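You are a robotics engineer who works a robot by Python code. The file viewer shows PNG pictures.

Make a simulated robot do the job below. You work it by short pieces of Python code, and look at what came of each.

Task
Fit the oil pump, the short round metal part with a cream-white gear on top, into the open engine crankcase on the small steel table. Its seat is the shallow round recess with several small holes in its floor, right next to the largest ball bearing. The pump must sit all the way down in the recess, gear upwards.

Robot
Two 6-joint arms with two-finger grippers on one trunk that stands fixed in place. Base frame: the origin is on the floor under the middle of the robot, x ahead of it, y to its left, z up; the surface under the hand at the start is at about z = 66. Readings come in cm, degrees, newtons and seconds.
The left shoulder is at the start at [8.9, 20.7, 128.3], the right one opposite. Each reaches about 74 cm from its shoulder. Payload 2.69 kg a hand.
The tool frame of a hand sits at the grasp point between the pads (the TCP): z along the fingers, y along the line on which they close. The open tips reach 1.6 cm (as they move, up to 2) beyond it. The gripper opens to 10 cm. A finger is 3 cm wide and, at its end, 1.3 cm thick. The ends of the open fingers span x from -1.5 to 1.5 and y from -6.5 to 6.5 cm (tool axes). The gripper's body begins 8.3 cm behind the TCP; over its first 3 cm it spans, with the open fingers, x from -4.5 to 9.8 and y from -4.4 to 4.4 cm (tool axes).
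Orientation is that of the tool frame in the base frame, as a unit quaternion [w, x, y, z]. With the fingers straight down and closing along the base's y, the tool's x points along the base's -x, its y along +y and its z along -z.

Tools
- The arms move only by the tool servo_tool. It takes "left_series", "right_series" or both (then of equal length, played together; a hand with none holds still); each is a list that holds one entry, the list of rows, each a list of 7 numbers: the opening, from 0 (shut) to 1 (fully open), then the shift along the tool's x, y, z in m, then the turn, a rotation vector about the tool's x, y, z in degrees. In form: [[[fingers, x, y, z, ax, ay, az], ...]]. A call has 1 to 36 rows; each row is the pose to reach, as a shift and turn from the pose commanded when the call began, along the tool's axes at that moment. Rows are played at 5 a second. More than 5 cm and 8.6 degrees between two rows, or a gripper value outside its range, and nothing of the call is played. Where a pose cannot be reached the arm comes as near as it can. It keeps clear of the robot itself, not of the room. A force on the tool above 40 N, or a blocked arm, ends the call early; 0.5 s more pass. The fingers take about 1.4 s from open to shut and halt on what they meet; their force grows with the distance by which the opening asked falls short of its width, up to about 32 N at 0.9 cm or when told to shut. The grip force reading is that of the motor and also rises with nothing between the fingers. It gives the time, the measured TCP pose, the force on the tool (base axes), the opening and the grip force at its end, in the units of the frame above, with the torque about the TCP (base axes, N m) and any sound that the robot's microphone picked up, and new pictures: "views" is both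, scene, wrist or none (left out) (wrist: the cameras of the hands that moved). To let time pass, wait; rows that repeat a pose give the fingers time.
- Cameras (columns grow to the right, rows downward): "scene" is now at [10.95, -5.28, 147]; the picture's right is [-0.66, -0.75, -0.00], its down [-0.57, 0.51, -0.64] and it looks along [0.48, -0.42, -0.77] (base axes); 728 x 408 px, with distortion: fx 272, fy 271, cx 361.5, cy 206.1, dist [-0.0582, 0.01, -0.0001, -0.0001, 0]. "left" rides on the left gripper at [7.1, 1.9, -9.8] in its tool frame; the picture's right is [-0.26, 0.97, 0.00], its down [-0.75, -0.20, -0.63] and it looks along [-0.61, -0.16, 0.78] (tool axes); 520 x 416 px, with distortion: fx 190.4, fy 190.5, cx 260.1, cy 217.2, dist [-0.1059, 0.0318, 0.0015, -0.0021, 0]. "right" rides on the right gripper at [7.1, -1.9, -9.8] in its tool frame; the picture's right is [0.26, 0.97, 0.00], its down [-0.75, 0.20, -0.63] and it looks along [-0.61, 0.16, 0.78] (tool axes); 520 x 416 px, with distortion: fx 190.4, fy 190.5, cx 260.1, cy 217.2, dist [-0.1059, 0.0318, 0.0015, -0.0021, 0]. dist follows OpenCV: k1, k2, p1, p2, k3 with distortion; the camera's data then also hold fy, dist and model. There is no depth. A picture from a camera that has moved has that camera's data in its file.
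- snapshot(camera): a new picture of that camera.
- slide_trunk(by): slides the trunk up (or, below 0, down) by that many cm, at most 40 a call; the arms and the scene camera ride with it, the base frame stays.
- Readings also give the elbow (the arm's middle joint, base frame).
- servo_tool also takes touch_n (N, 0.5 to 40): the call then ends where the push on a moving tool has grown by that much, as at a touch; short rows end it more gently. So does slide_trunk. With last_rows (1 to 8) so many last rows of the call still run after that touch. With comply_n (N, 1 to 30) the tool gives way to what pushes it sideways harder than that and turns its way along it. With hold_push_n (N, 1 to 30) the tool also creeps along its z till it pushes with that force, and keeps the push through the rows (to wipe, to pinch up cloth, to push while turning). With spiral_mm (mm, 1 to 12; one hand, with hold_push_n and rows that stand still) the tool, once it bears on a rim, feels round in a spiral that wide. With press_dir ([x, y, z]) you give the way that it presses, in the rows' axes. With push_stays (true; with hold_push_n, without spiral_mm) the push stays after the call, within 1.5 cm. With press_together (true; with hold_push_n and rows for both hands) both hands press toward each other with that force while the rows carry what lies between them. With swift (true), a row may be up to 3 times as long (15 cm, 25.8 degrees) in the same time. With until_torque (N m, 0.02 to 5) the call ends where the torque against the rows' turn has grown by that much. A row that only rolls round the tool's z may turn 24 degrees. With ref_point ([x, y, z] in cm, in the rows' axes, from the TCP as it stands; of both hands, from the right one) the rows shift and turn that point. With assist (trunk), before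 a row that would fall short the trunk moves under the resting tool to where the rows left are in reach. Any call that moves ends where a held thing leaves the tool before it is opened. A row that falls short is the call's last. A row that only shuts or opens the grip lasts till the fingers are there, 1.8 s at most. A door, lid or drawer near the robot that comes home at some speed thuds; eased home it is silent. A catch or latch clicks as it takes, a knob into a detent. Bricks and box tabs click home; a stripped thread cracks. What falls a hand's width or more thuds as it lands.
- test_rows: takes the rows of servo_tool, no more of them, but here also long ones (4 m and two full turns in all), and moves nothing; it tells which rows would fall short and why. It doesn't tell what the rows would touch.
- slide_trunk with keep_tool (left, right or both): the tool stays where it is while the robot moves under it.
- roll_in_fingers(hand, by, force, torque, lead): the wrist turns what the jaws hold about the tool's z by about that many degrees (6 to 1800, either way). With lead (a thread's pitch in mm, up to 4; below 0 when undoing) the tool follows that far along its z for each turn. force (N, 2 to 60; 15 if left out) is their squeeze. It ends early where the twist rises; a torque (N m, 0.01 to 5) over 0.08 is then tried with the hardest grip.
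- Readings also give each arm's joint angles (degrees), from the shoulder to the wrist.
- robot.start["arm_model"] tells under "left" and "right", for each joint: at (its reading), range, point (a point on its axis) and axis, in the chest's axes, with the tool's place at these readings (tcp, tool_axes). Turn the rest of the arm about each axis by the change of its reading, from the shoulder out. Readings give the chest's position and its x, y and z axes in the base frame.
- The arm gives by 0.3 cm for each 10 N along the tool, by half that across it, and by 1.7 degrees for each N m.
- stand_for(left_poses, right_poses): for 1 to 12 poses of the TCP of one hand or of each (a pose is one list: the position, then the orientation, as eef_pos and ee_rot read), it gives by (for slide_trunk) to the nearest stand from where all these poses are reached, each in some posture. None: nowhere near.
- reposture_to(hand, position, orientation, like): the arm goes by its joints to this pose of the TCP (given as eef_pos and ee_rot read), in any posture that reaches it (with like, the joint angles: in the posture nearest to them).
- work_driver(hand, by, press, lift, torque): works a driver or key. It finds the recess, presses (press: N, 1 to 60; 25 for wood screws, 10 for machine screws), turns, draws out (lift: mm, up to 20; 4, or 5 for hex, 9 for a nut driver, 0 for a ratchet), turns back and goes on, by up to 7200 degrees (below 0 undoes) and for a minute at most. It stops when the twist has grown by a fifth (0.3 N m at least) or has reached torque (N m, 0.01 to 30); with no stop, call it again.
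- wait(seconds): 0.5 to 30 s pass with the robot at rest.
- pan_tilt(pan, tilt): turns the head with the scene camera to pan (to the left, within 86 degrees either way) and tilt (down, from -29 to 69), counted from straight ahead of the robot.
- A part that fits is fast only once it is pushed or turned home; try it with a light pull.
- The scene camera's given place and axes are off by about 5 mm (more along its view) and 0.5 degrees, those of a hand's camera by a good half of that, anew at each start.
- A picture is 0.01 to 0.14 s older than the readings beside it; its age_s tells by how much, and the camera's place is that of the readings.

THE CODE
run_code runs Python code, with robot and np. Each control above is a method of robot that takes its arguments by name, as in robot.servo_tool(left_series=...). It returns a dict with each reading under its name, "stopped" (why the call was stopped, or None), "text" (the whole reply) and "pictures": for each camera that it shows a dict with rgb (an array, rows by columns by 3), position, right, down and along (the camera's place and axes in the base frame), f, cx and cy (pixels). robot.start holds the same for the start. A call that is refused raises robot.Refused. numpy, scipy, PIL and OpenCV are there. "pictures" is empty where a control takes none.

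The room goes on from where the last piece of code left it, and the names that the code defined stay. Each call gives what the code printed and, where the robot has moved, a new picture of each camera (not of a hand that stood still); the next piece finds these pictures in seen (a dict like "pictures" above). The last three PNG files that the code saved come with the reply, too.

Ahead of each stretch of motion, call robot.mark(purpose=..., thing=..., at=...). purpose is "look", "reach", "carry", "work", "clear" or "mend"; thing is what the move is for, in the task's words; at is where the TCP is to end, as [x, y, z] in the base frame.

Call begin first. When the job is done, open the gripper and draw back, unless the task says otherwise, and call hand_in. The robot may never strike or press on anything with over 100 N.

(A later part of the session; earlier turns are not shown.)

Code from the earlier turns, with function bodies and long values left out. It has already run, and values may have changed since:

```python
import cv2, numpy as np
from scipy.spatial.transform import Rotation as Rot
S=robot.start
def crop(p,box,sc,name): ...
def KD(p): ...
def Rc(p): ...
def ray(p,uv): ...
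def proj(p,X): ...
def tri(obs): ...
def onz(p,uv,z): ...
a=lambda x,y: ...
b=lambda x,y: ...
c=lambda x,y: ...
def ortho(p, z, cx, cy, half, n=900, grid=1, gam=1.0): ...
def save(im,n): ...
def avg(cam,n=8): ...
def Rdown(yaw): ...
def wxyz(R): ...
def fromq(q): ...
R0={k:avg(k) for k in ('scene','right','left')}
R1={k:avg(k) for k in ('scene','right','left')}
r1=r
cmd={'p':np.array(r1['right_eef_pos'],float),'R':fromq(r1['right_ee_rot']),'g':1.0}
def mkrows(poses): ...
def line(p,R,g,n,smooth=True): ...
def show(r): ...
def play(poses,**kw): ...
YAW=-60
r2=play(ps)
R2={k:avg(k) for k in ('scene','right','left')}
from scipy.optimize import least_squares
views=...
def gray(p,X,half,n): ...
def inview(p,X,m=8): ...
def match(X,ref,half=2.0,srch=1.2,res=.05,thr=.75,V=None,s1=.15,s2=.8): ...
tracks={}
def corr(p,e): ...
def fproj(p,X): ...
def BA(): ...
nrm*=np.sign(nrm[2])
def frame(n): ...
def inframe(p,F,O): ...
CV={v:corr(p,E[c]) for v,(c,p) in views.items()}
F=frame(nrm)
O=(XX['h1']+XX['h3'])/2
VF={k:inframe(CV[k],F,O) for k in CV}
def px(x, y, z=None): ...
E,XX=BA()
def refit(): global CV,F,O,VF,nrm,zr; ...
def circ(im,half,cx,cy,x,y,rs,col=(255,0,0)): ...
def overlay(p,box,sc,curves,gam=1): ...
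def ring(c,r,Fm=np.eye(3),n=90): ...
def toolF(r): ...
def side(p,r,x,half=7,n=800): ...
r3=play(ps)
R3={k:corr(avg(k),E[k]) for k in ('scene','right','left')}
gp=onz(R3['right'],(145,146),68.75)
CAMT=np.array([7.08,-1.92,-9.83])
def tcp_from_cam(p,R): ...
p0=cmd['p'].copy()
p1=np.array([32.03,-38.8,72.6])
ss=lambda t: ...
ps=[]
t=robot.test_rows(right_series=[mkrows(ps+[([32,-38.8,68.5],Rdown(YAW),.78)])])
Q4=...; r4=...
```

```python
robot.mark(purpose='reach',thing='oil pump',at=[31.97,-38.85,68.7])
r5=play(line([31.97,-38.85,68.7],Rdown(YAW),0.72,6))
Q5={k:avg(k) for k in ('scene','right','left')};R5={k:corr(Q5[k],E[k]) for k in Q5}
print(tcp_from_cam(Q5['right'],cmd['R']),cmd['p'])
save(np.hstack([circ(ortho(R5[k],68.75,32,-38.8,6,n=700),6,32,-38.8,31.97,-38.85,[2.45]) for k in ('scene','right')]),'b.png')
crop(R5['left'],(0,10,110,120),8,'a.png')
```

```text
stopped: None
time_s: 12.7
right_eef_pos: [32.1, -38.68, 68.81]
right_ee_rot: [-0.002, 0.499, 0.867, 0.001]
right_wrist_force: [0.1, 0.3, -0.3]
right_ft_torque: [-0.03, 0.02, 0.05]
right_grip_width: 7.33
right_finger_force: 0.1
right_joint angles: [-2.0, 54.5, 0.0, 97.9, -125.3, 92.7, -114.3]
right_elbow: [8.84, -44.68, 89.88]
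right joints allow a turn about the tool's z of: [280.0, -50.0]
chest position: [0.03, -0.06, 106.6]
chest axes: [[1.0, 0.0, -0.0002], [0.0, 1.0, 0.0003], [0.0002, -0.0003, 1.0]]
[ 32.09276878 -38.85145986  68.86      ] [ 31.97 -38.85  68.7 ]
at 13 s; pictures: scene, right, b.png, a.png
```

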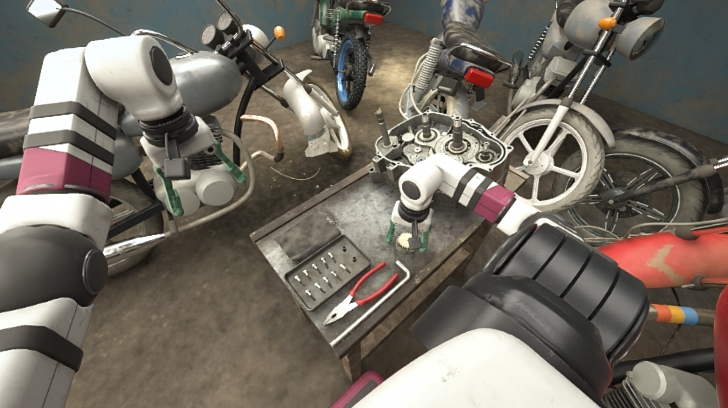

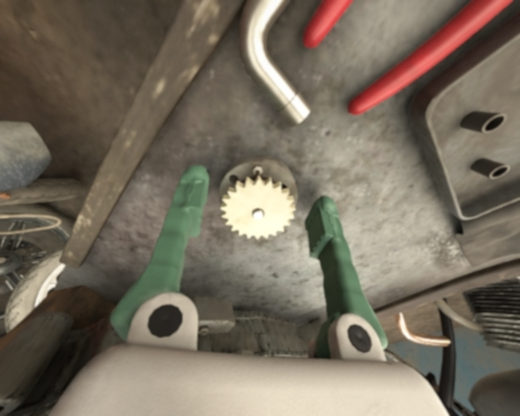

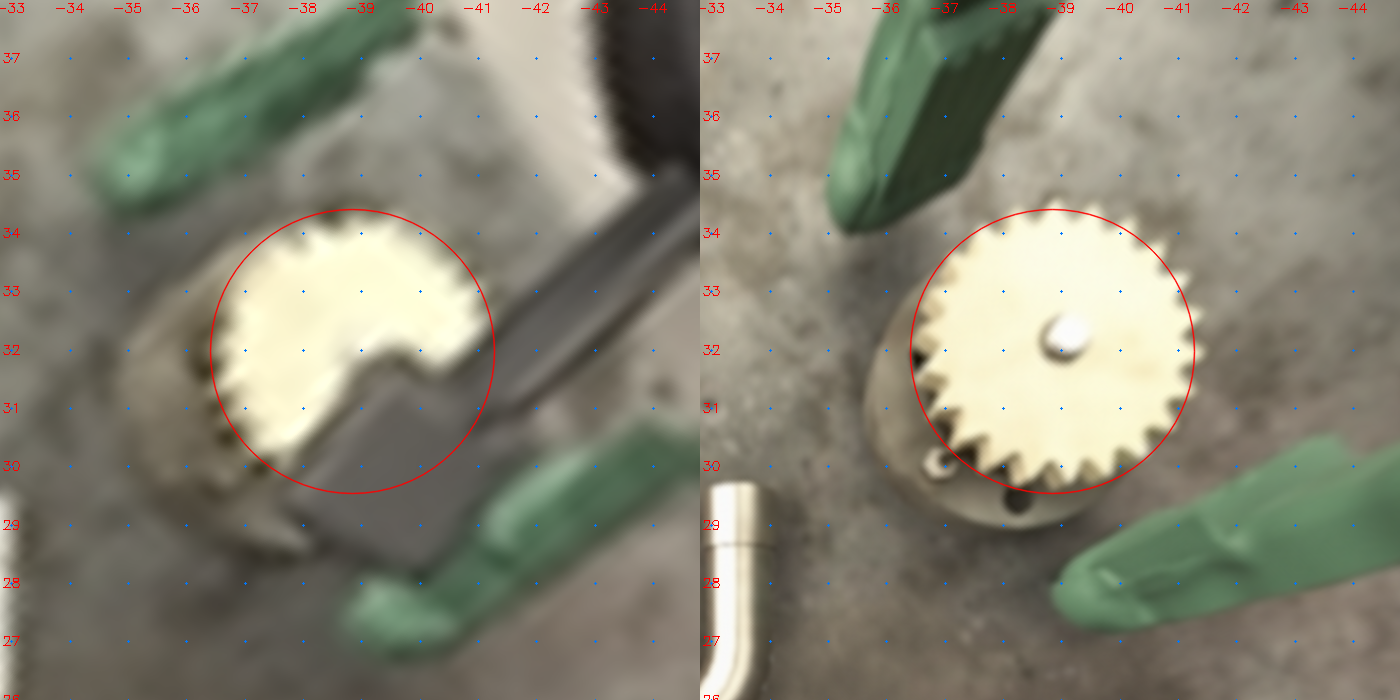

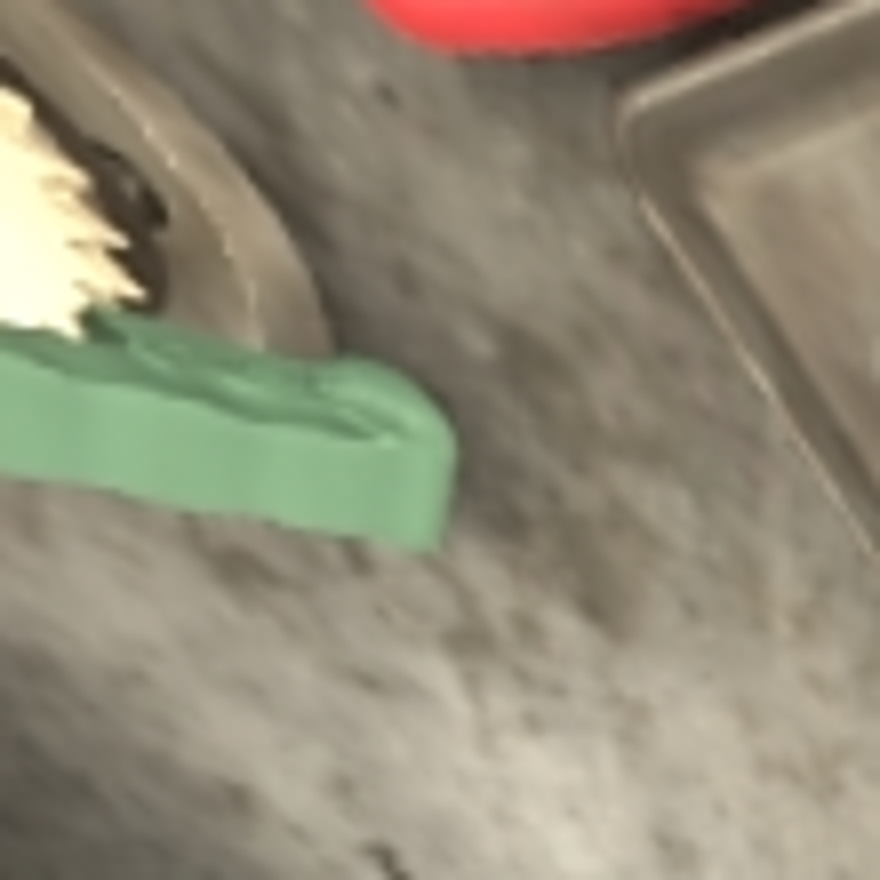

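```python
r6=play([(cmd['p'],cmd['R'],g_) for g_ in (0.57,0.42,0.42)])
Q6={k:avg(k) for k in ('scene','right','left')};R6={k:corr(Q6[k],E[k]) for k in Q6}
print(tcp_from_cam(Q6['right'],cmd['R']),cmd['p'])
save(np.hstack([overlay(p,(180,135,340,285),5,[]) for p in (R5['right'],R6['right'])]),'b.png')
crop(R6['left'],(0,10,110,120),8,'a.png')
```

```text
stopped: None
time_s: 14.3
right_eef_pos: [31.88, -38.71, 69.15]
right_ee_rot: [0.001, 0.498, 0.867, -0.001]
right_wrist_force: [-2.5, -1.8, 8.5]
right_mean force: [-0.92, -0.77, 3.91]
right_ft_torque: [-0.07, 0.02, 0.01]
right_grip_width: 4.41
right_finger_force: 7.6
right_joint angles: [-2.0, 55.0, 0.0, 98.5, -125.1, 92.9, -113.9]
right_elbow: [9.02, -44.68, 89.85]
right joints allow a turn about the tool's z of: [280.0, -50.0]
chest position: [-0.09, 0.07, 106.68]
chest axes: [[1.0, -0.0004, 0.001], [0.0004, 1.0, -0.0006], [-0.001, 0.0006, 1.0]]
[ 32.03276878 -38.66145986  69.23      ] [ 31.97 -38.85  68.7 ]
at 14 s; pictures: scene, right, b.png, a.png
```

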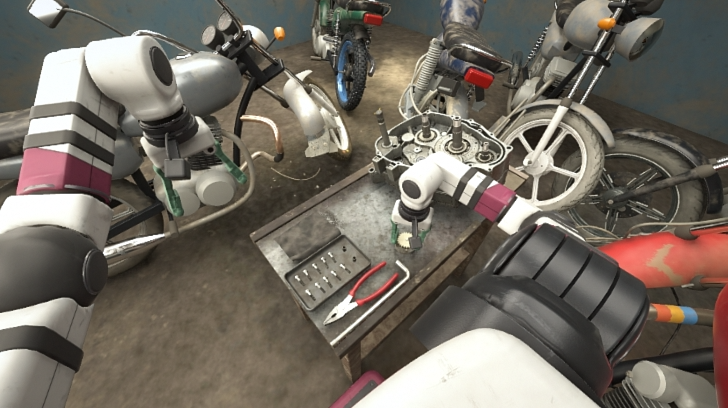

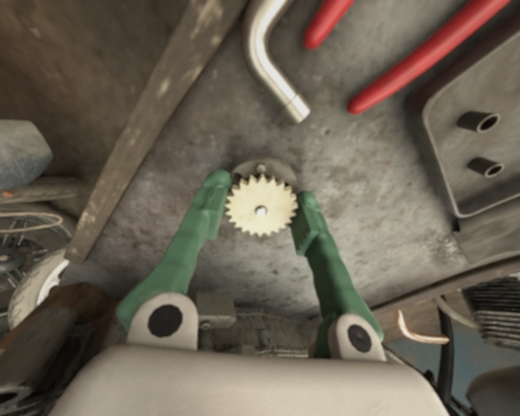

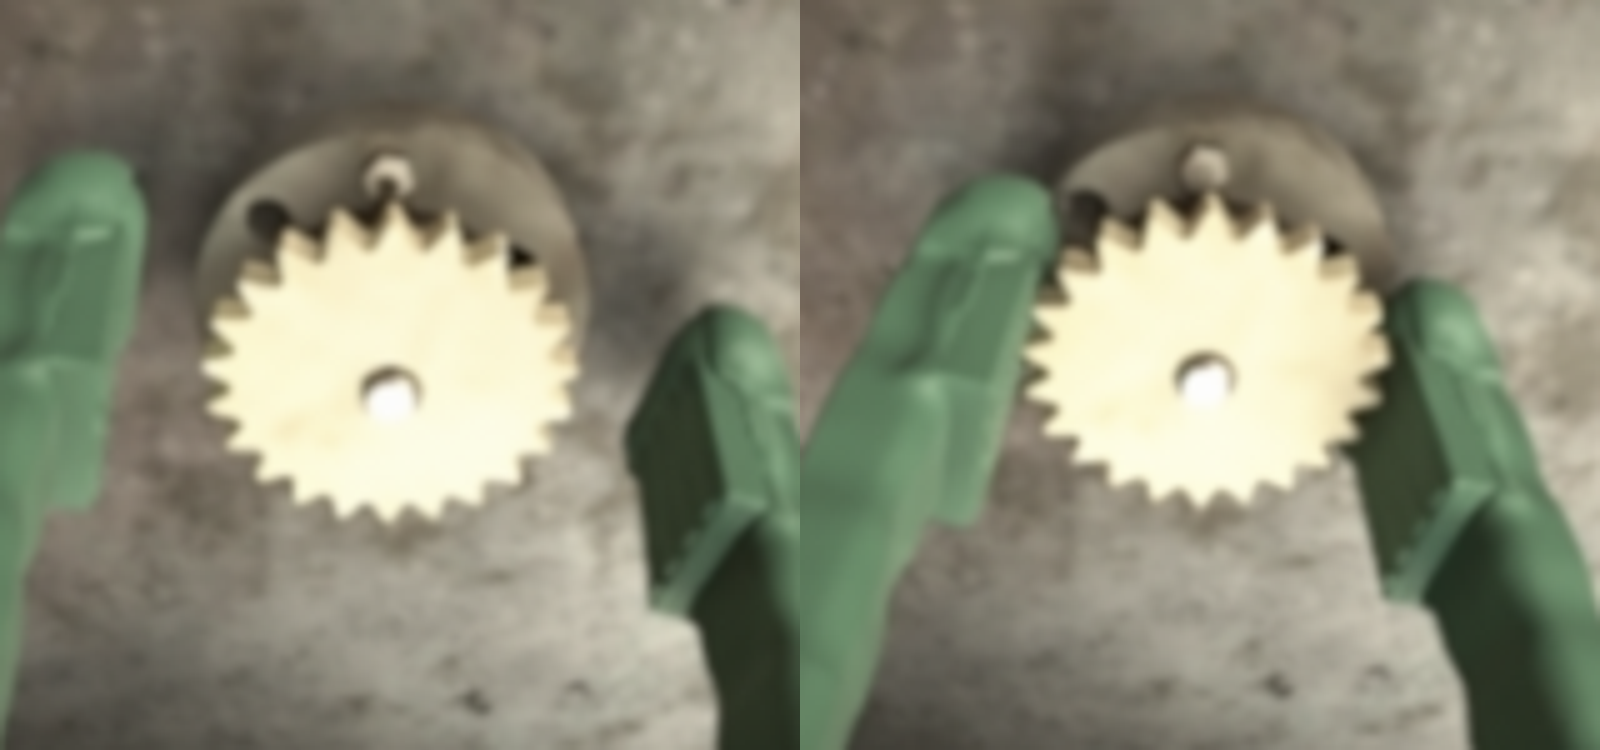

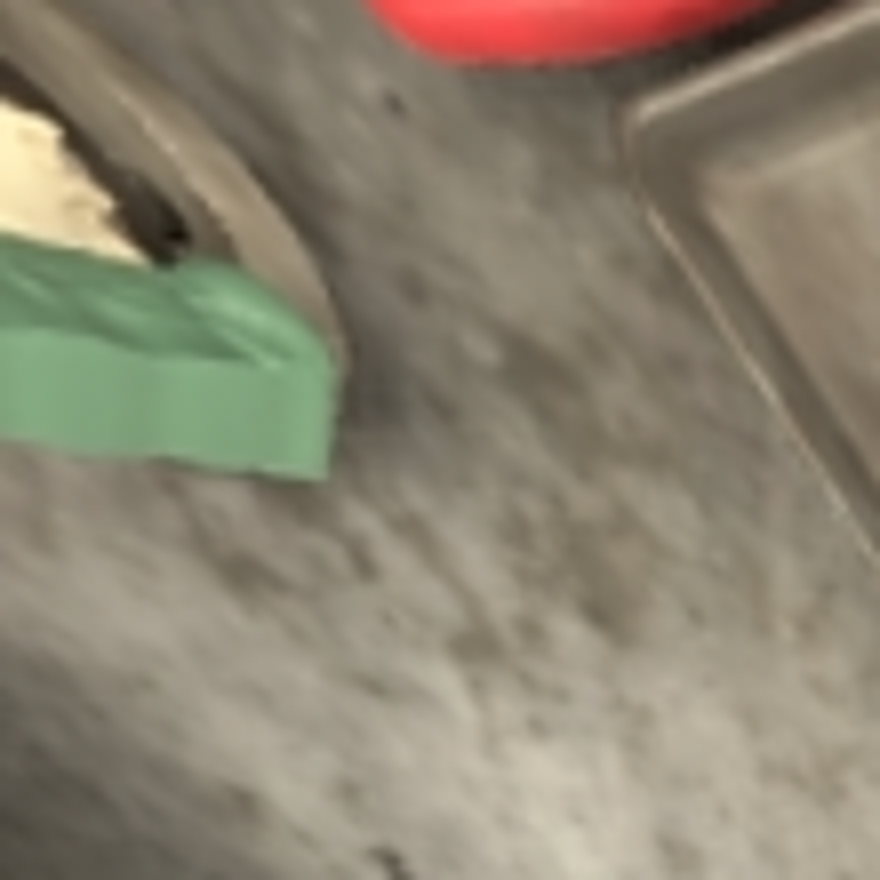

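```python
def toolcam(p,R=None):
    # hand camera expressed in a frame at the TCP: X=-tool x, Y=tool y, Z=-tool z (up)
    q=dict(p);q['position']=np.array([-CAMT[0],CAMT[1],-CAMT[2]])
    for k in('right','down','along'):q[k]=AX[k]
    return corr(q,E['right'])
AX={}
for k in('right','down','along'):
    v=np.mean([toolF(r)[0]@p[k] for r,p in ((S,R0['right']),(r1,R1['right']),(r2,R2['right']),(r4,Q4['right']),(r5,Q5['right']),(r6,Q6['right']))],0)
    AX[k]=v*np.array([-1,1,-1])/np.linalg.norm(v)
print(AX)
T5,T6=toolcam(Q5['right']),toolcam(Q6['right'])
save(np.hstack([circ(ortho(T5,-0.05,0,0,3.5,n=840),3.5,0,0,0,0,[2.45]),circ(ortho(T6,-0.4,0,0,3.5,n=840),3.5,0,0,0,0,[2.45])]),'a.png')
save(np.hstack([circ(ortho(T5,-1.5,0,0,3.5,n=840),3.5,0,0,0,0,[2.7]),circ(ortho(T6,-1.85,0,0,3.5,n=840),3.5,0,0,0,0,[2.7])]),'b.png')
save(np.hstack([circ(ortho(p['left'],67.3,32,-37,4,n=840),4,32,-37,31.97,-38.85,[2.7]) for p in (R5,R6)]),'c.png')
```

```text
{'right': array([-0.25781508,  0.96619374, -0.00101925]), 'down': array([0.74978556, 0.2007589 , 0.63048987]), 'along': array([ 0.60937091,  0.16183388, -0.77619385])}
at 14 s; pictures: a.png, b.png, c.png
```

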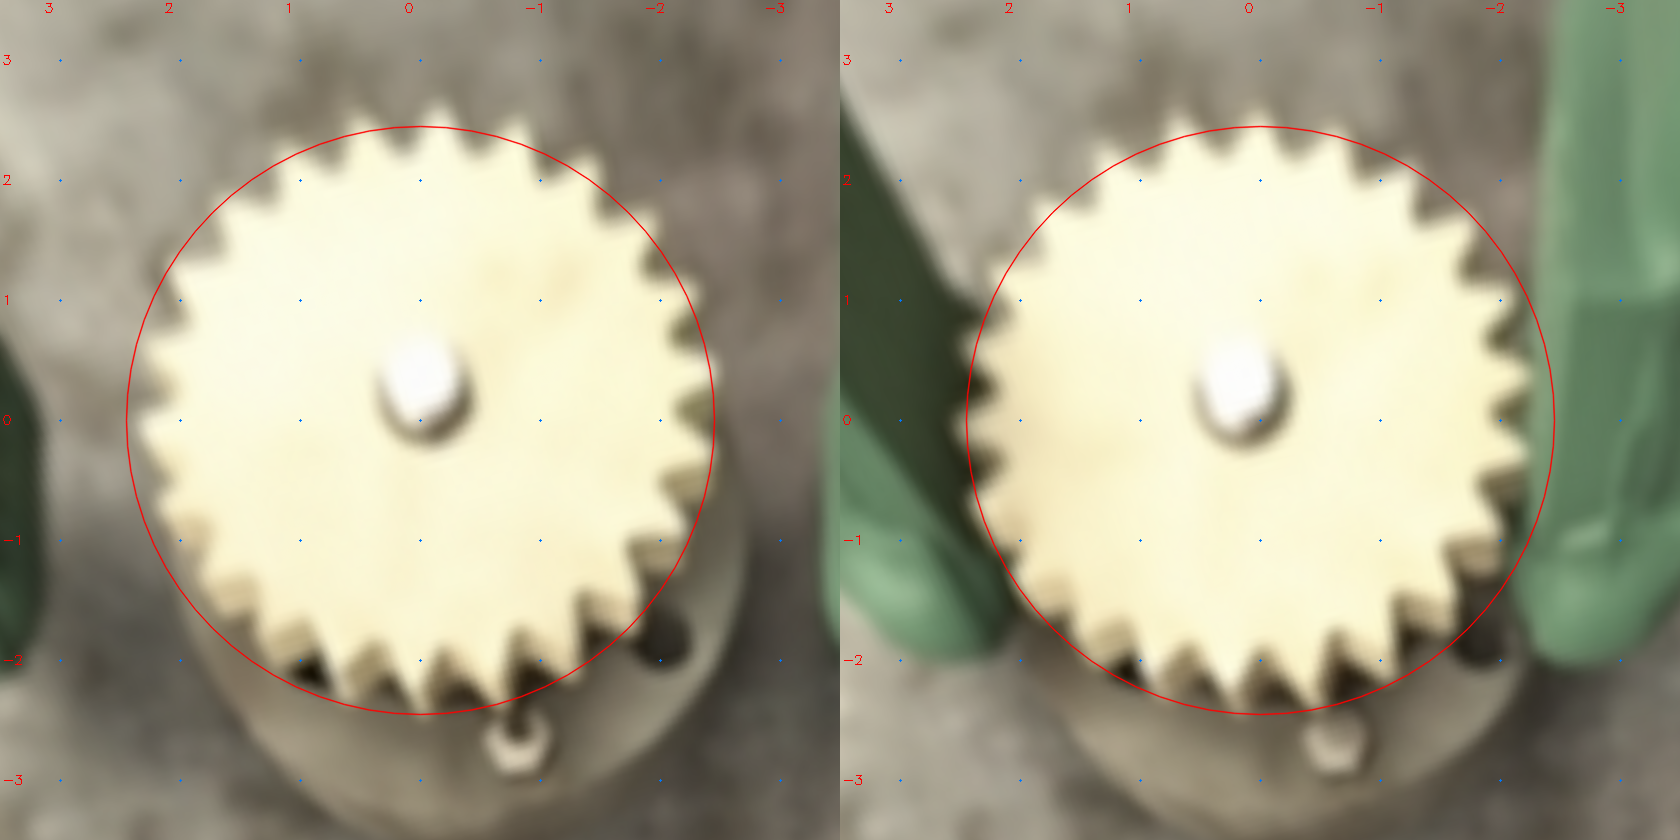

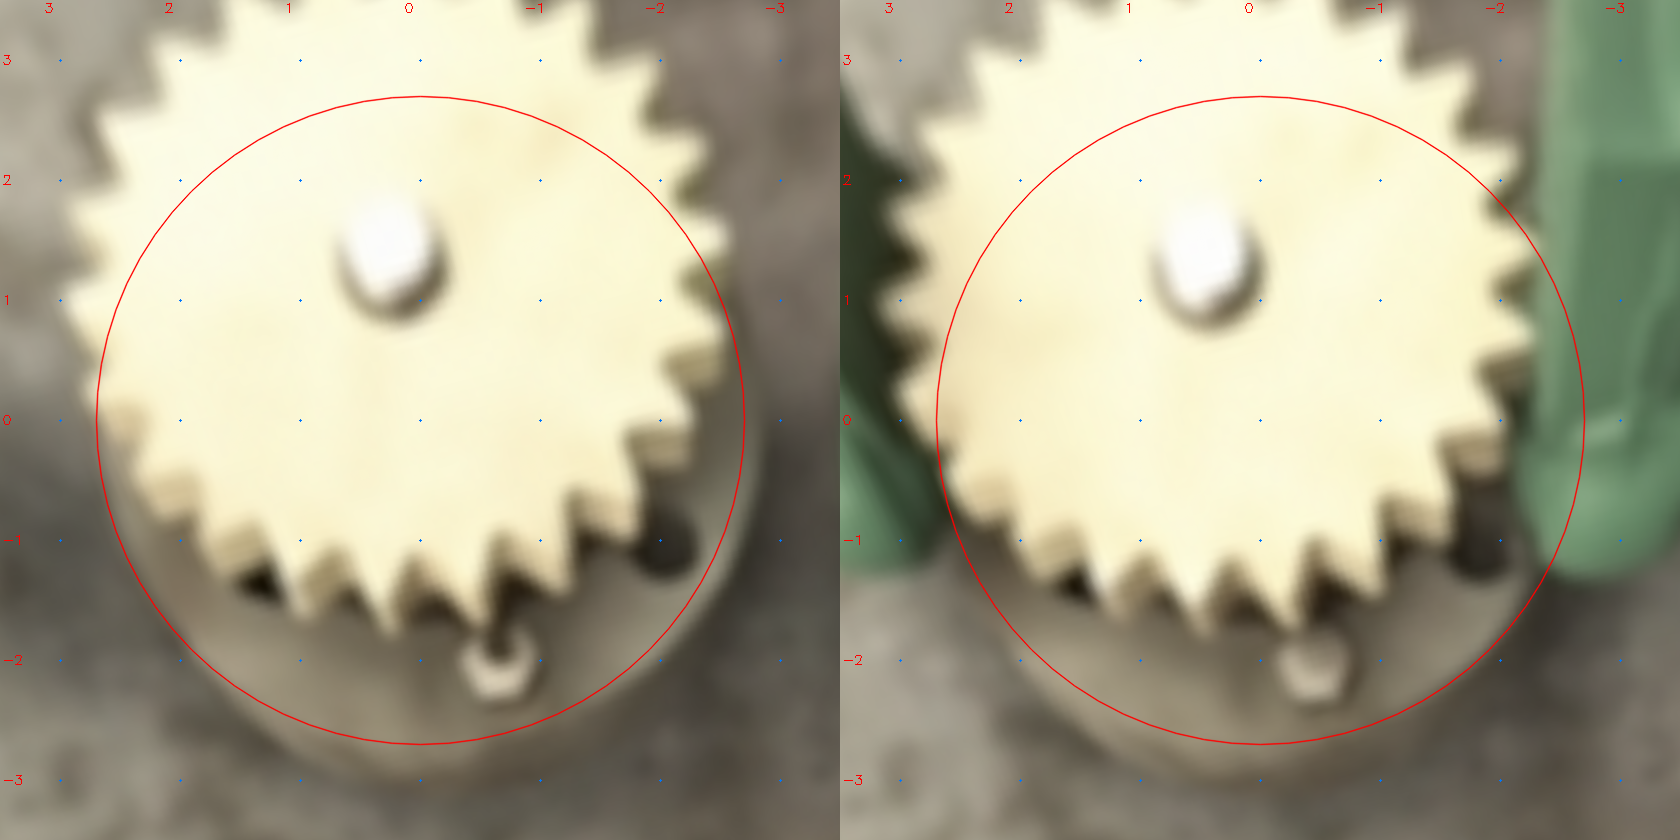

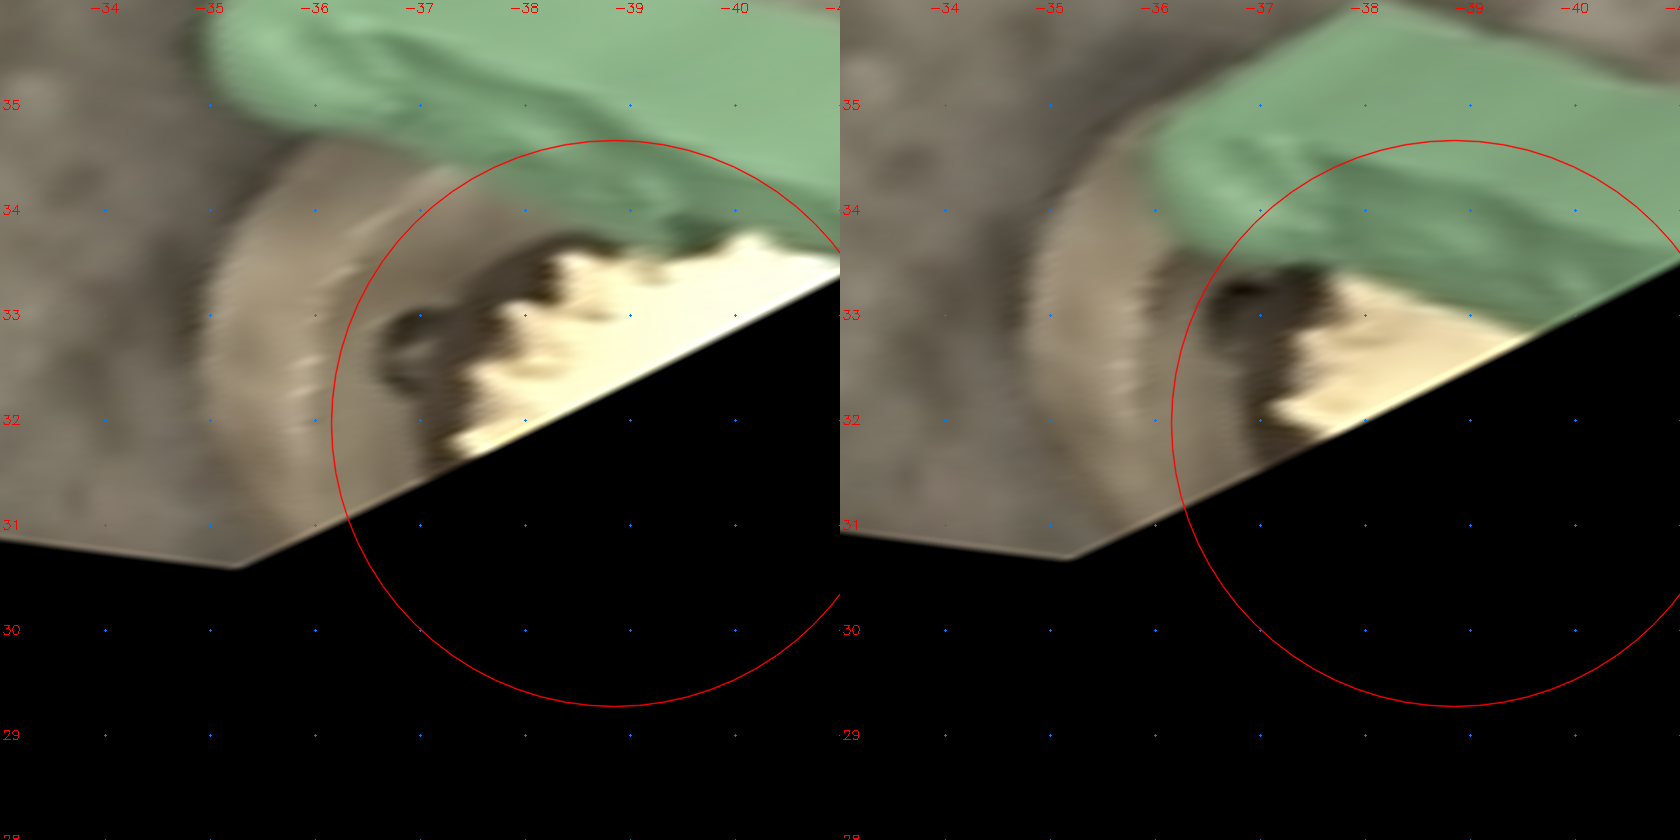

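```python
Rseat=Rot.from_matrix(F.T)*Rdown(-72.8)
print(Rseat.apply([0,0,1]),-nrm)
B=np.array([[31.97,-38.8,69.1],[31.97,-38.8,87],[35.5,-42,95.5],O+8*nrm])
rv=(Rdown(YAW).inv()*Rseat).as_rotvec();N=22;carry=[]
for i in range(1,N+1):
    t=ss(i/N);p=(1-t)**3*B[0]+3*(1-t)**2*t*B[1]+3*(1-t)*t*t*B[2]+t**3*B[3]
    carry.append((p,Rdown(YAW)*Rot.from_rotvec(rv*ss((i-5)/(N-6))),0.35))
print(np.array([F@(p+R.apply([0,0,3.1])-O) for p,R,_ in carry]).round(1)[6:])
t=robot.test_rows(right_series=[mkrows(carry+[(O+2.2*nrm,Rseat,.35)])]);print(t['text'])
r7=play([(B[0],Rdown(YAW),0.35),(B[0],Rdown(YAW),0.35)])
Q7=avg('right');T7=toolcam(Q7)
save(np.hstack([circ(ortho(T,-0.4,0,0,3.5,n=840),3.5,0,0,0,0,[2.45]) for T in (T6,T7)]),'a.png')
```

```text
[-0.1352537  -0.23723433 -0.9619908 ] [-0.1352537  -0.23723433 -0.9619908 ]
[[-4.1 18.1 -0.8]
 [-4.1 17.2  1.3]
 [-4.  16.   3.3]
 [-3.9 14.8  5. ]
 [-3.6 13.5  6.4]
 [-3.3 12.1  7.4]
 [-3.  10.5  8.1]
 [-2.5  9.   8.4]
 [-2.1  7.3  8.4]
 [-1.6  5.8  8. ]
 [-1.2  4.3  7.5]
 [-0.8  2.9  6.8]
 [-0.5  1.7  6.1]
 [-0.2  0.8  5.5]
 [-0.1  0.2  5.1]
 [-0.  -0.   4.9]]
right hand would fall short: row 15, 16, 17, 18, 19, 20 (row 15: joint 5 at its end (1 is at the shoulder); short by 1.6 cm and 2.0 degrees; another posture of the arm reaches the last pose; with assist the robot looks for a place from which the rows are in reach)
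stopped: None
time_s: 15.0
right_eef_pos: [32.1, -38.72, 69.2]
right_ee_rot: [0.001, 0.498, 0.867, -0.001]
right_wrist_force: [-0.3, 0.2, -0.2]
right_ft_torque: [0.0, 0.01, 0.01]
right_grip_width: 4.41
right_finger_force: 22.3
right_joint angles: [-1.9, 54.9, 0.0, 98.7, -125.1, 93.1, -113.6]
right_elbow: [9.02, -44.68, 89.85]
right joints allow a turn about the tool's z of: [280.0, -50.0]
chest position: [-0.14, 0.01, 106.63]
chest axes: [[1.0, 0.0004, 0.0], [-0.0004, 1.0, 0.0001], [0.0, -0.0001, 1.0]]
at 15 s; pictures: scene, a.png
```

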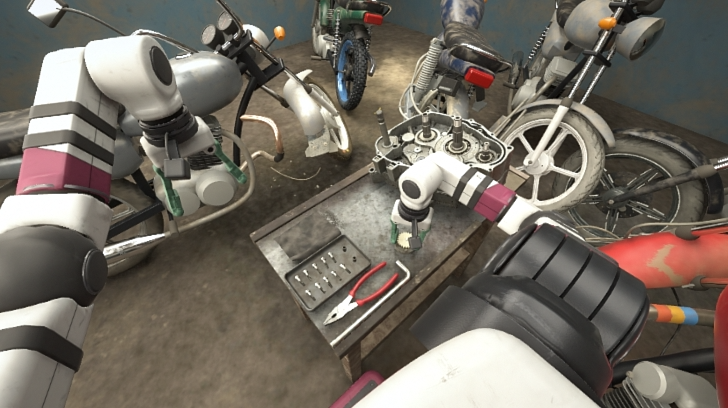

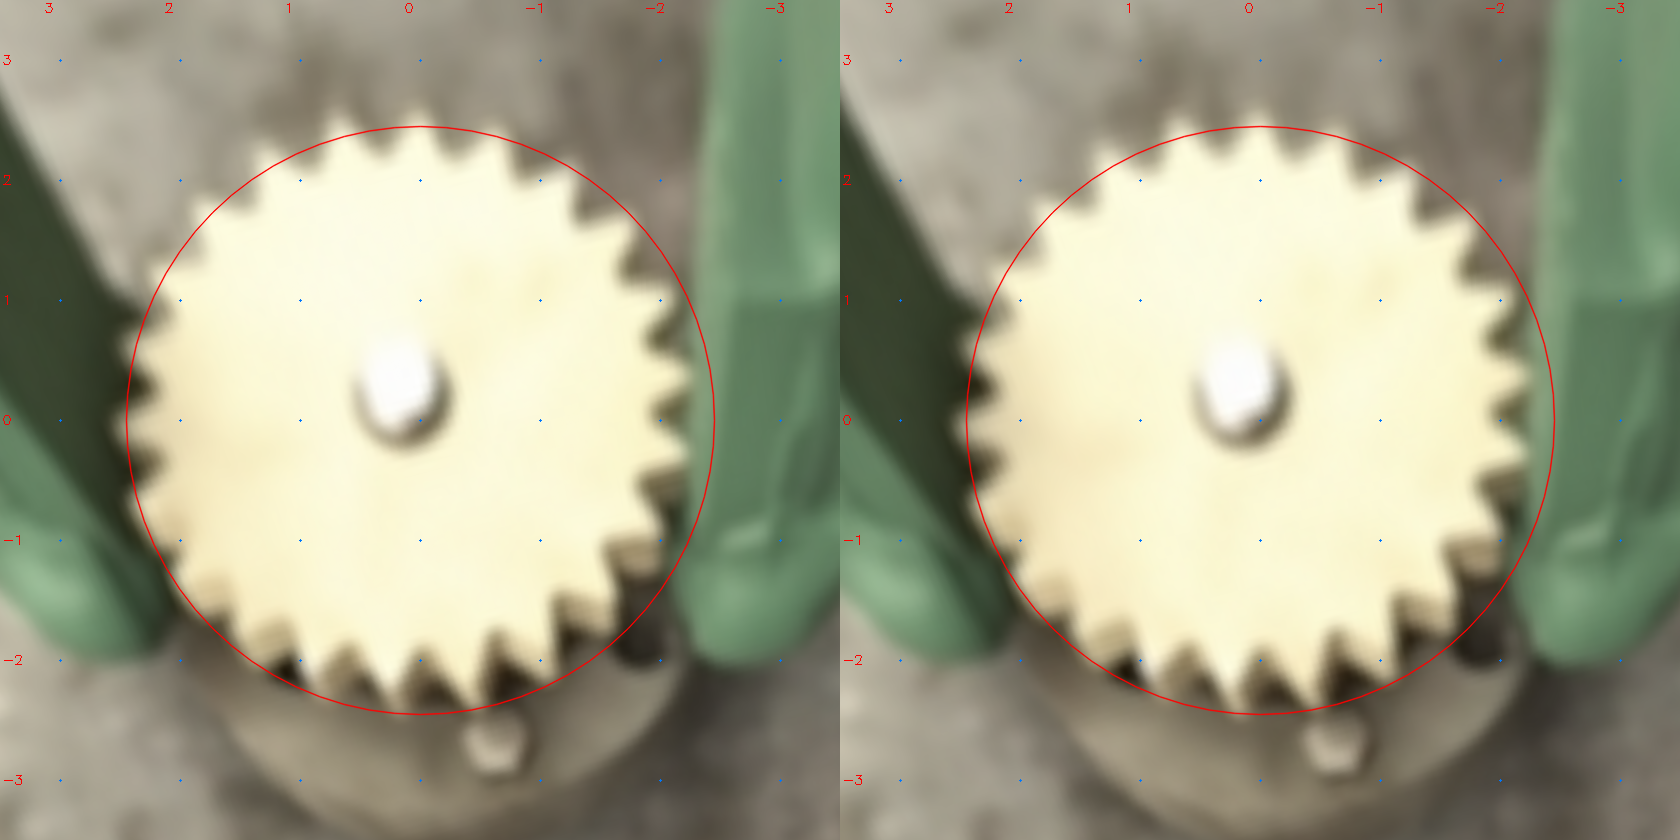

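```python
AM=S['arm_model']['right']
def FK(q):
    R=np.eye(3);t=np.zeros(3);el=None
    for i in range(7):
        if i==2: continue
        a=np.array(AM['axis'][i]);p=np.array(AM['point'][i])
        if i==3: el=R@p+t
        Ri=Rot.from_rotvec(a/np.linalg.norm(a)*np.radians(q[i]-AM['at'][i])).as_matrix()
        t=t+R@(p-Ri@p);R=R@Ri
    return R@np.array(AM['tcp'])+t,R@np.array(AM['tool_axes']).T,el
ch=np.array([0.03,-0.06,106.6]);print(FK(r7['right_joint angles'])[0]+ch)
def IK(p,R,q0,dz):
    def f(q):
        P_,R_,_=FK(q);return np.r_[P_+ch+[0,0,dz]-p,20*Rot.from_matrix(R_@R.as_matrix().T).as_rotvec(),q[2]]
    s=least_squares(f,q0);return s.x,s.cost
for dz in (0,5,8,10,13,16):
    q=np.array(r7['right_joint angles'],float);qs=[]
    for p,R,_ in carry[5:]+[(O+2.6*nrm,Rseat,0)]:
        q,c_=IK(p,R,q,dz);qs.append(q)
    qs=np.array(qs);print(dz,'max pitch',qs[:,5].max().round(1),'hover',qs[-2].round(0),'seat',qs[-1].round(0),round(c_,4),'elbow',(FK(q)[2]+ch+[0,0,dz]).round(0))
```

```text
[ 32.01779579 -38.75294512  69.21722072]
0 max pitch 119.1 hover [  29.   76.    0.   69. -128.  116. -125.] seat [  23.   74.   -0.   68. -128.  108. -126.] 0.0 elbow [ 16. -48. 101.]
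5 max pitch 113.4 hover [  24.   72.    0.   69. -130.  110. -124.] seat [  20.   69.   -0.   66. -132.  102. -126.] 0.0 elbow [ 16. -47. 103.]
8 max pitch 110.5 hover [  22.   69.    0.   68. -132.  106. -124.] seat [  19.   65.   -0.   63. -135.   98. -127.] 0.0 elbow [ 16. -47. 105.]
10 max pitch 108.6 hover [  21.   67.   -0.   67. -133.  104. -125.] seat [  18.   63.    0.   61. -136.   96. -128.] 0.0 elbow [ 16. -46. 105.]
13 max pitch 105.8 hover [  20.   64.   -0.   65. -136.  101. -125.] seat [  18.   60.    0.   58. -139.   92. -129.] 0.0 elbow [ 17. -46. 107.]
16 max pitch 103.1 hover [  19.   61.   -0.   62. -139.   97. -126.] seat [  19.   56.    0.   53. -142.   87. -130.] 0.0 elbow [ 17. -45. 109.]
at 15 s; pictures: none, as the robot has not moved
```

```python
seatTCP=(O+2.65*nrm).round(2).tolist()
robot.mark(purpose='carry',thing='oil pump',at=seatTCP)
r8=robot.slide_trunk(by=8);show(r8)
cmd['p']=cmd['p']+[0.05,0.05,8.08]
B=np.array([cmd['p'],[32.3,-39,88],[35.5,-43,93],O+8*nrm]);N=17;carry=[]
for i in range(1,N+1):
    t=ss(i/N);p=(1-t)**3*B[0]+3*(1-t)**2*t*B[1]+3*(1-t)*t*t*B[2]+t**3*B[3]
    carry.append((p,Rdown(YAW)*Rot.from_rotvec(rv*ss((i-2)/(N-2))),0.33))
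t=robot.test_rows(right_series=[mkrows(carry+[(O+2.2*nrm,Rseat,.33)])]);print(t['text'])
if 'every row is in reach' in t['text'] and not r8['stopped'] and r8['right_grip_width']>4.2:
    r9=play(carry)
    Q9={k:avg(k) for k in ('scene','right')};R9={k:corr(Q9[k],E[k]) for k in Q9};T9=toolcam(Q9['right'])
    print(F@(tcp_from_cam(Q9['right'],cmd['R'])-O),F@(np.array(r9['right_eef_pos'])-O),(Rseat.inv()*fromq(r9['right_ee_rot'])).as_rotvec(degrees=True))
    save(np.hstack([circ(ortho(T,-0.4,0,0,3.5,n=700),3.5,0,0,0,0,[2.45]) for T in (T7,T9)]),'a.png')
    save(np.hstack([circ(ortho(inframe(R9[k],F,O),0,0,1,7,n=840,gam=2),7,0,1,0,0,[2.85,3.3]) for k in ('scene','right')]),'b.png')
```

```text
stopped: None
time_s: 16.6
right_eef_pos: [32.11, -38.82, 77.11]
right_ee_rot: [0.001, 0.498, 0.867, 0.0]
right_wrist_force: [1.0, 0.1, -1.4]
right_ft_torque: [-0.03, 0.0, 0.07]
right_grip_width: 4.41
right_finger_force: 29.9
right_joint angles: [-2.0, 55.0, 0.0, 98.8, -125.1, 93.0, -113.6]
right_elbow: [9.01, -44.58, 97.89]
chest position: [0.26, 0.11, 114.57]
chest axes: [[1.0, -0.0001, -0.0007], [0.0001, 1.0, 0.0006], [0.0007, -0.0006, 1.0]]
every row is in reach
stopped: None
time_s: 20.9
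right_eef_pos: [37.76, -55.18, 89.51]
right_ee_rot: [0.016, 0.593, 0.793, -0.136]
right_wrist_force: [0.4, 0.4, -1.3]
right_ft_torque: [0.02, 0.01, -0.05]
right_grip_width: 4.41
right_finger_force: 29.9
right_joint angles: [21.9, 69.5, 0.0, 68.3, -131.2, 106.3, -124.5]
right_elbow: [16.65, -47.36, 106.71]
right joints allow a turn about the tool's z of: [290.0, -40.0]
chest position: [0.22, 0.12, 114.57]
chest axes: [[1.0, 0.0, -0.0004], [0.0, 1.0, 0.0005], [0.0004, -0.0005, 1.0]]
[ 7.85724961e-03 -5.27618939e-02  8.02720569e+00] [ 0.02493521 -0.06979329  8.03435872] [ 0.00104553  0.14620535 -0.18272721]
at 21 s; pictures: scene, right, left, a.png, b.png
```

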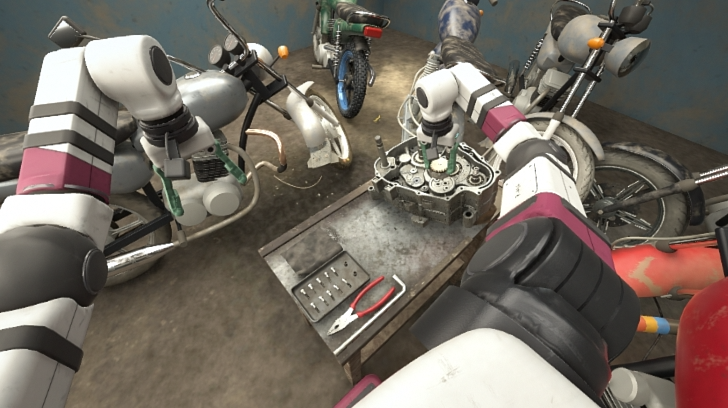

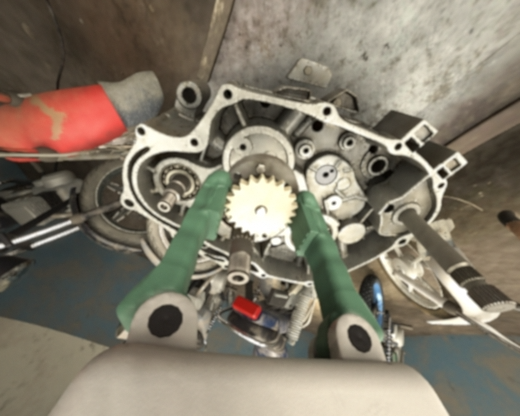

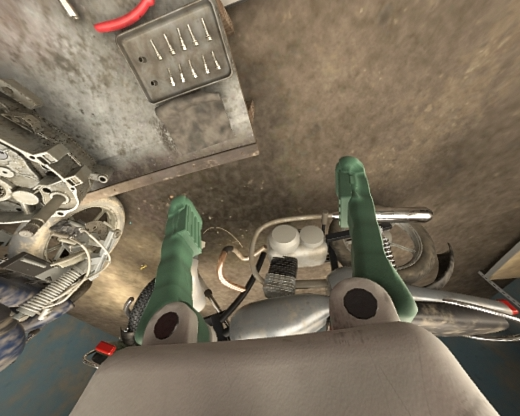

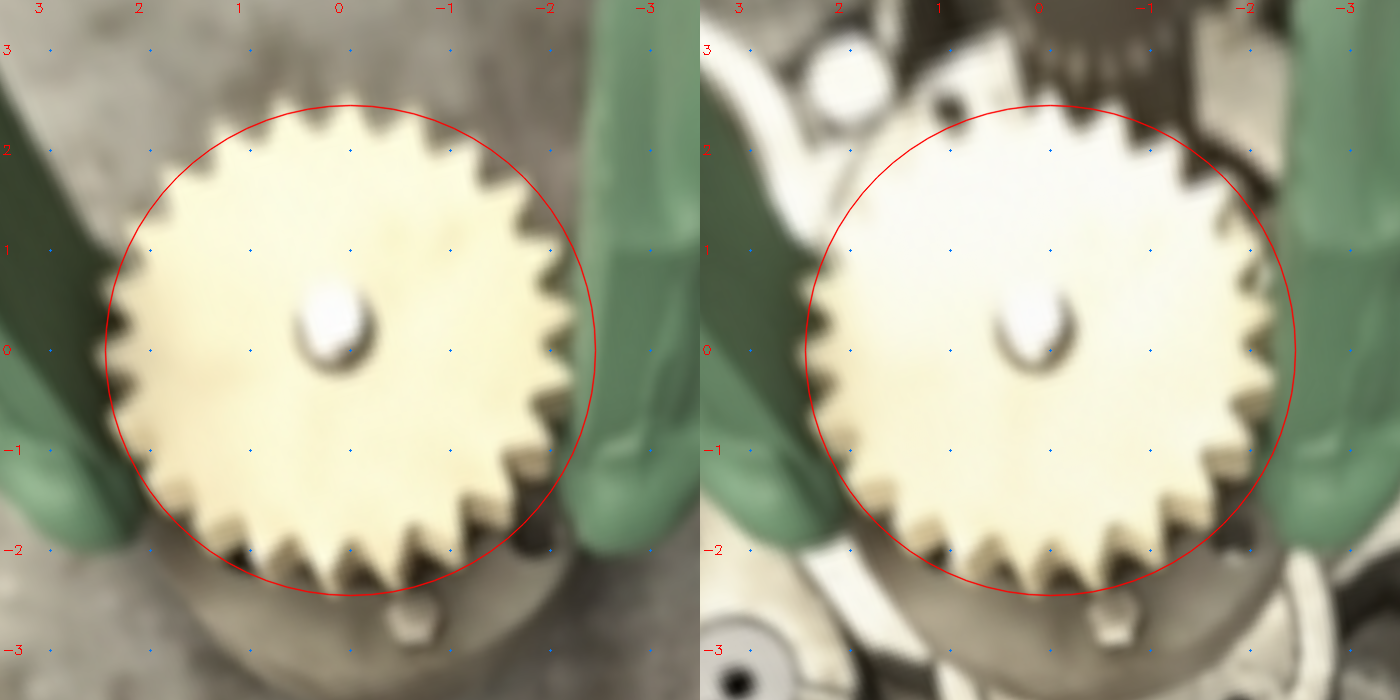

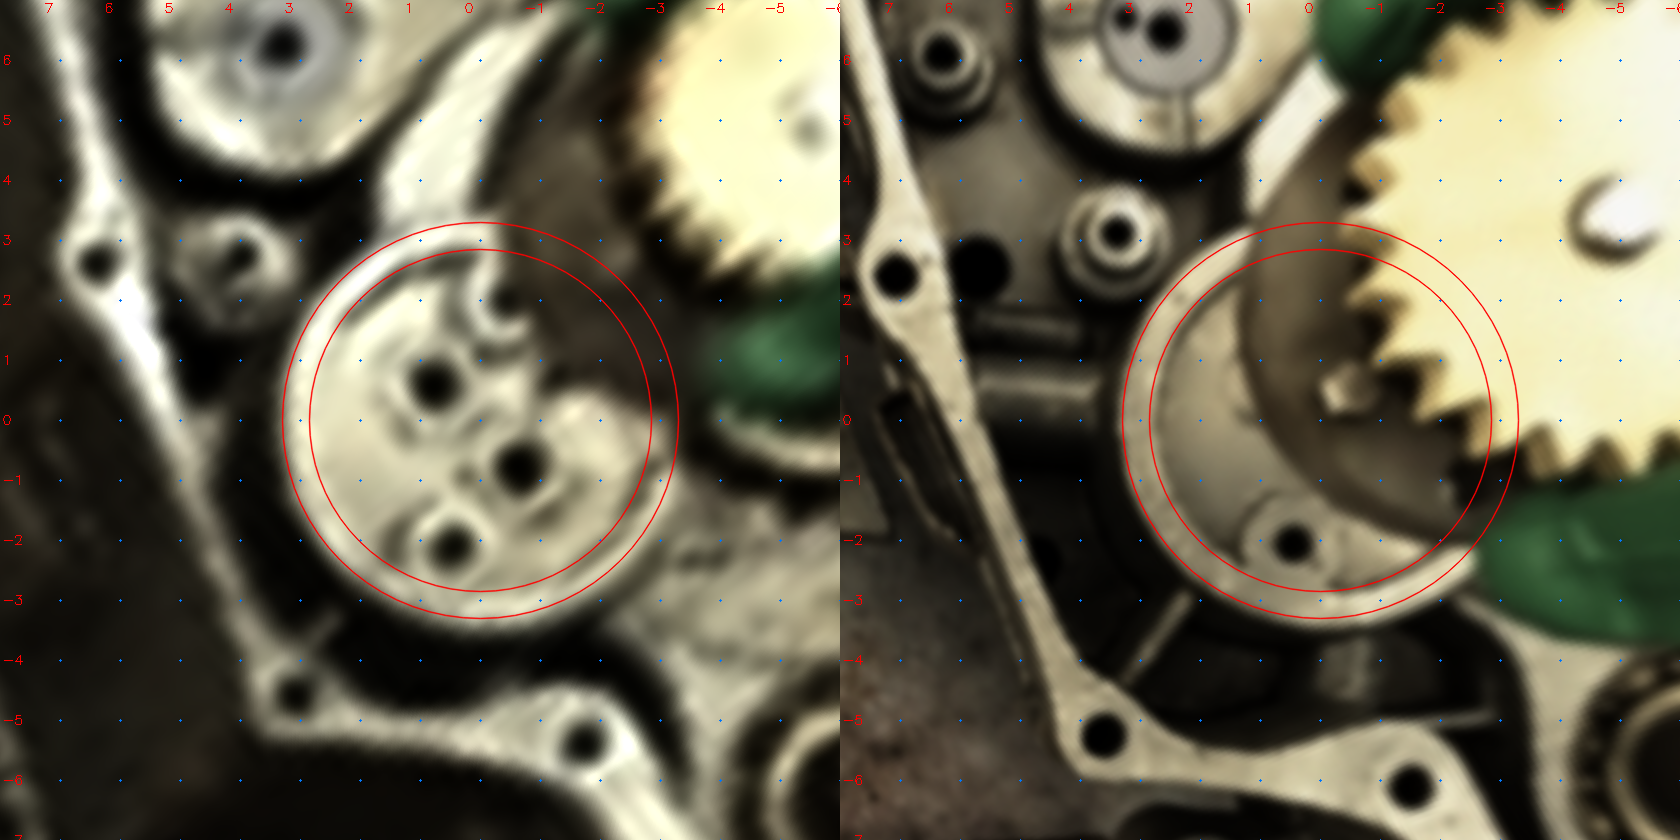

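```python
views['r9']=('right',Q9['right']);views['s9']=('scene',Q9['scene'])
VF['r9']=inframe(R9['right'],F,O);VF['s9']=inframe(R9['scene'],F,O)
for k in [k for k in tracks if k.startswith('rim') or k=='h4']:
    X=F@(XX[k]-O);ref=list(tracks[k][1])[0]
    Xr=onz(VF[ref],tracks[k][1][ref],X[2])
    o=match(Xr,ref,half=.6,srch=.5,res=.025,thr=.75,V={v:VF[v] for v in (ref,'r9','s9')},s1=.1,s2=.6)
    print(k,{v:(onz(VF[v],o[v],X[2])-X)[:2].round(2).tolist() for v in o})
    for v in ('r9','s9'):
        if v in o: tracks[k][1][v]=o[v]
from scipy.ndimage import map_coordinates,gaussian_filter1d
def edgefit(p,z,angs,r0,r1,sign):
    G=p['rgb'].astype(float).mean(2);pts=[];rr=np.arange(r0,r1,.01)
    for a in np.radians(angs):
        X=np.stack([rr*np.cos(a),rr*np.sin(a),np.full(len(rr),z)],1);uv=proj(p,X)
        d=gaussian_filter1d(map_coordinates(G,uv[:,::-1].T,order=3),3,order=1)*sign
        pts.append(X[d.argmax(),:2])
    return np.array(pts)
for z in (-.2,0,.2):
  for v,an in (('r9',range(30,222,3)),('r0',range(50,230,3)),('r1',range(40,205,3)),('s9',range(35,205,3)),('s0',range(35,215,3))):
    pts=edgefit(VF[v],z,an,2.95,3.85,-1)
    s=least_squares(lambda c:np.hypot(*(pts-c[:2]).T)-c[2],[0,0,3.3],loss='soft_l1',f_scale=.03);print(z,v,s.x.round(2))
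for k in tracks: tracks[k]=(XX[k],tracks[k][1])
E2,XX2=BA()
Q=np.array([XX2[k] for k in XX2 if k.startswith('rim')]);n2=np.linalg.svd(Q-Q.mean(0))[2][2];n2*=np.sign(n2[2]);print(n2,np.degrees(F@n2)[:2],((Q-Q.mean(0))@n2).round(2))
```

```text
rim1 {'r0': [-0.0, -0.01], 'r9': [-0.04, -0.07], 's9': [-0.04, -0.12]}
rim2 {'r0': [0.0, -0.0], 'r9': [0.01, -0.05], 's9': [-0.04, 0.02]}
rim3 {'r0': [0.0, 0.0], 'r9': [0.01, -0.07], 's9': [0.02, -0.03]}
rim4 {'r0': [0.01, -0.02], 'r9': [0.06, -0.07], 's9': [-0.05, -0.07]}
rim5 {'l0': [0.04, -0.04], 'r9': [0.08, 0.0], 's9': [-0.05, -0.01]}
rim6 {'r0': [-0.0, 0.0], 'r9': [-0.06, -0.03], 's9': [-0.01, 0.0]}
rim7 {'l0': [0.03, -0.01], 'r9': [0.24, 0.08], 's9': [0.01, -0.01]}
rim8 {'l0': [-0.03, 0.05], 'r9': [-0.07, -0.08]}
rim9 {'r0': [0.03, -0.02], 's9': [-0.07, 0.09]}
rim10 {'r0': [0.0, -0.0], 's9': [-0.01, 0.0]}
rim11 {'r0': [0.02, -0.01], 'r9': [-0.06, -0.14]}
h4 {'r0': [0.01, -0.0], 'r9': [-0.03, -0.04], 's9': [-0.08, -0.03]}
-0.2 r9 [ 0.06 -0.21  3.54]
-0.2 r0 [ 0.04 -0.1   3.5 ]
-0.2 r1 [ 0.17 -0.21  3.55]
-0.2 s9 [ 0.08 -0.27  3.51]
-0.2 s0 [ 0.06 -0.22  3.47]
0 r9 [ 0.01 -0.13  3.5 ]
0 r0 [-0.07 -0.05  3.48]
0 r1 [-0.03 -0.03  3.5 ]
0 s9 [-0.03 -0.15  3.51]
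0 s0 [-0.04 -0.12  3.47]
0.2 r9 [-0.03 -0.07  3.46]
0.2 r0 [-0.18  0.01  3.46]
0.2 r1 [-0.23  0.13  3.46]
0.2 s9 [-0.15 -0.02  3.49]
0.2 s0 [-0.14 -0.03  3.46]
[[-0.04  0.   -0.38  0.27 -0.28 -0.53]
 [ 0.07 -0.07 -0.    0.11  0.23 -0.13]
 [ 0.07  0.72  0.29  0.49 -0.14 -0.2 ]]
sd [[0.08 0.09 0.06 0.05 0.06 0.05]
 [0.03 0.06 0.05 0.03 0.05 0.05]
 [0.08 0.08 0.08 0.04 0.07 0.06]]
{'s0': 0.1, 's1': 0.09, 's2': 0.11, 'r0': 0.16, 'r1': 0.19, 'r2': 0.17, 'l0': 0.1, 'l1': 0.12, 'r9': 0.19, 's9': 0.21}
table z [66.03 66.07 66.13 66.24 66.8 ]
gear [ 39.17 -37.47  68.83] ['r2', 's0', 's1', 's2', 'r0', 'r1', 'l0', 'l1']
rim1 [ 31.72 -52.8   82.76] ['r0', 's0', 's1', 'r1', 'r9', 's9']
rim2 [ 30.98 -57.41  84.06] ['r0', 's0', 'r9', 's9']
rim3 [ 26.73 -58.67  84.95] ['r0', 's0', 's2', 'r9', 's9']
rim4 [ 38.79 -49.91  81.08] ['r0', 'r1', 'l0', 's2', 'r9', 's9']
rim5 [ 46.11 -48.51  79.79] ['l0', 's0', 'r0', 's1', 'r9', 's9']
rim6 [ 27.16 -66.82  86.97] ['r0', 's0', 's2', 'r9', 's9']
rim7 [ 53.69 -48.46  78.72] ['l0', 's0', 's1', 'l1', 'r9', 's9']
rim8 [ 53.81 -68.96  83.79] ['l0', 'r0', 's2', 'r9']
rim9 [ 40.95 -71.41  86.03] ['r0', 's0', 's2', 's9']
rim10 [ 33.21 -69.05  86.65] ['r0', 's0', 's2', 's9']
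rim11 [ 46.27 -70.44  85.19] ['r0', 's2', 'r9']
h1 [ 37.42 -56.5   81.3 ] ['r0', 's0', 'r1']
h2 [ 38.68 -57.51  81.75] ['r0', 's0', 'r1', 'l0']
h3 [ 36.09 -57.89  81.84] ['r0', 's0', 'r1']
h4 [ 34.62 -56.48  82.  ] ['r0', 's0', 'r1', 'r9', 's9']
h5 [ 37.55 -58.53  81.69] ['r0', 's0', 'r1']
crank [ 39.87 -61.09  91.4 ] ['r0', 's2']
shaft2 [ 49.32 -60.81  88.15] ['r0', 'l0']
shaft3 [ 31.32 -62.57  87.91] ['r0', 's2']
[0.132441   0.23826438 0.96212757] [-0.16261525  0.05542425] [-0.04  0.01  0.   -0.04  0.03  0.06  0.02  0.03 -0.11  0.03  0.02]
at 21 s; pictures: none, as the robot has not moved
```

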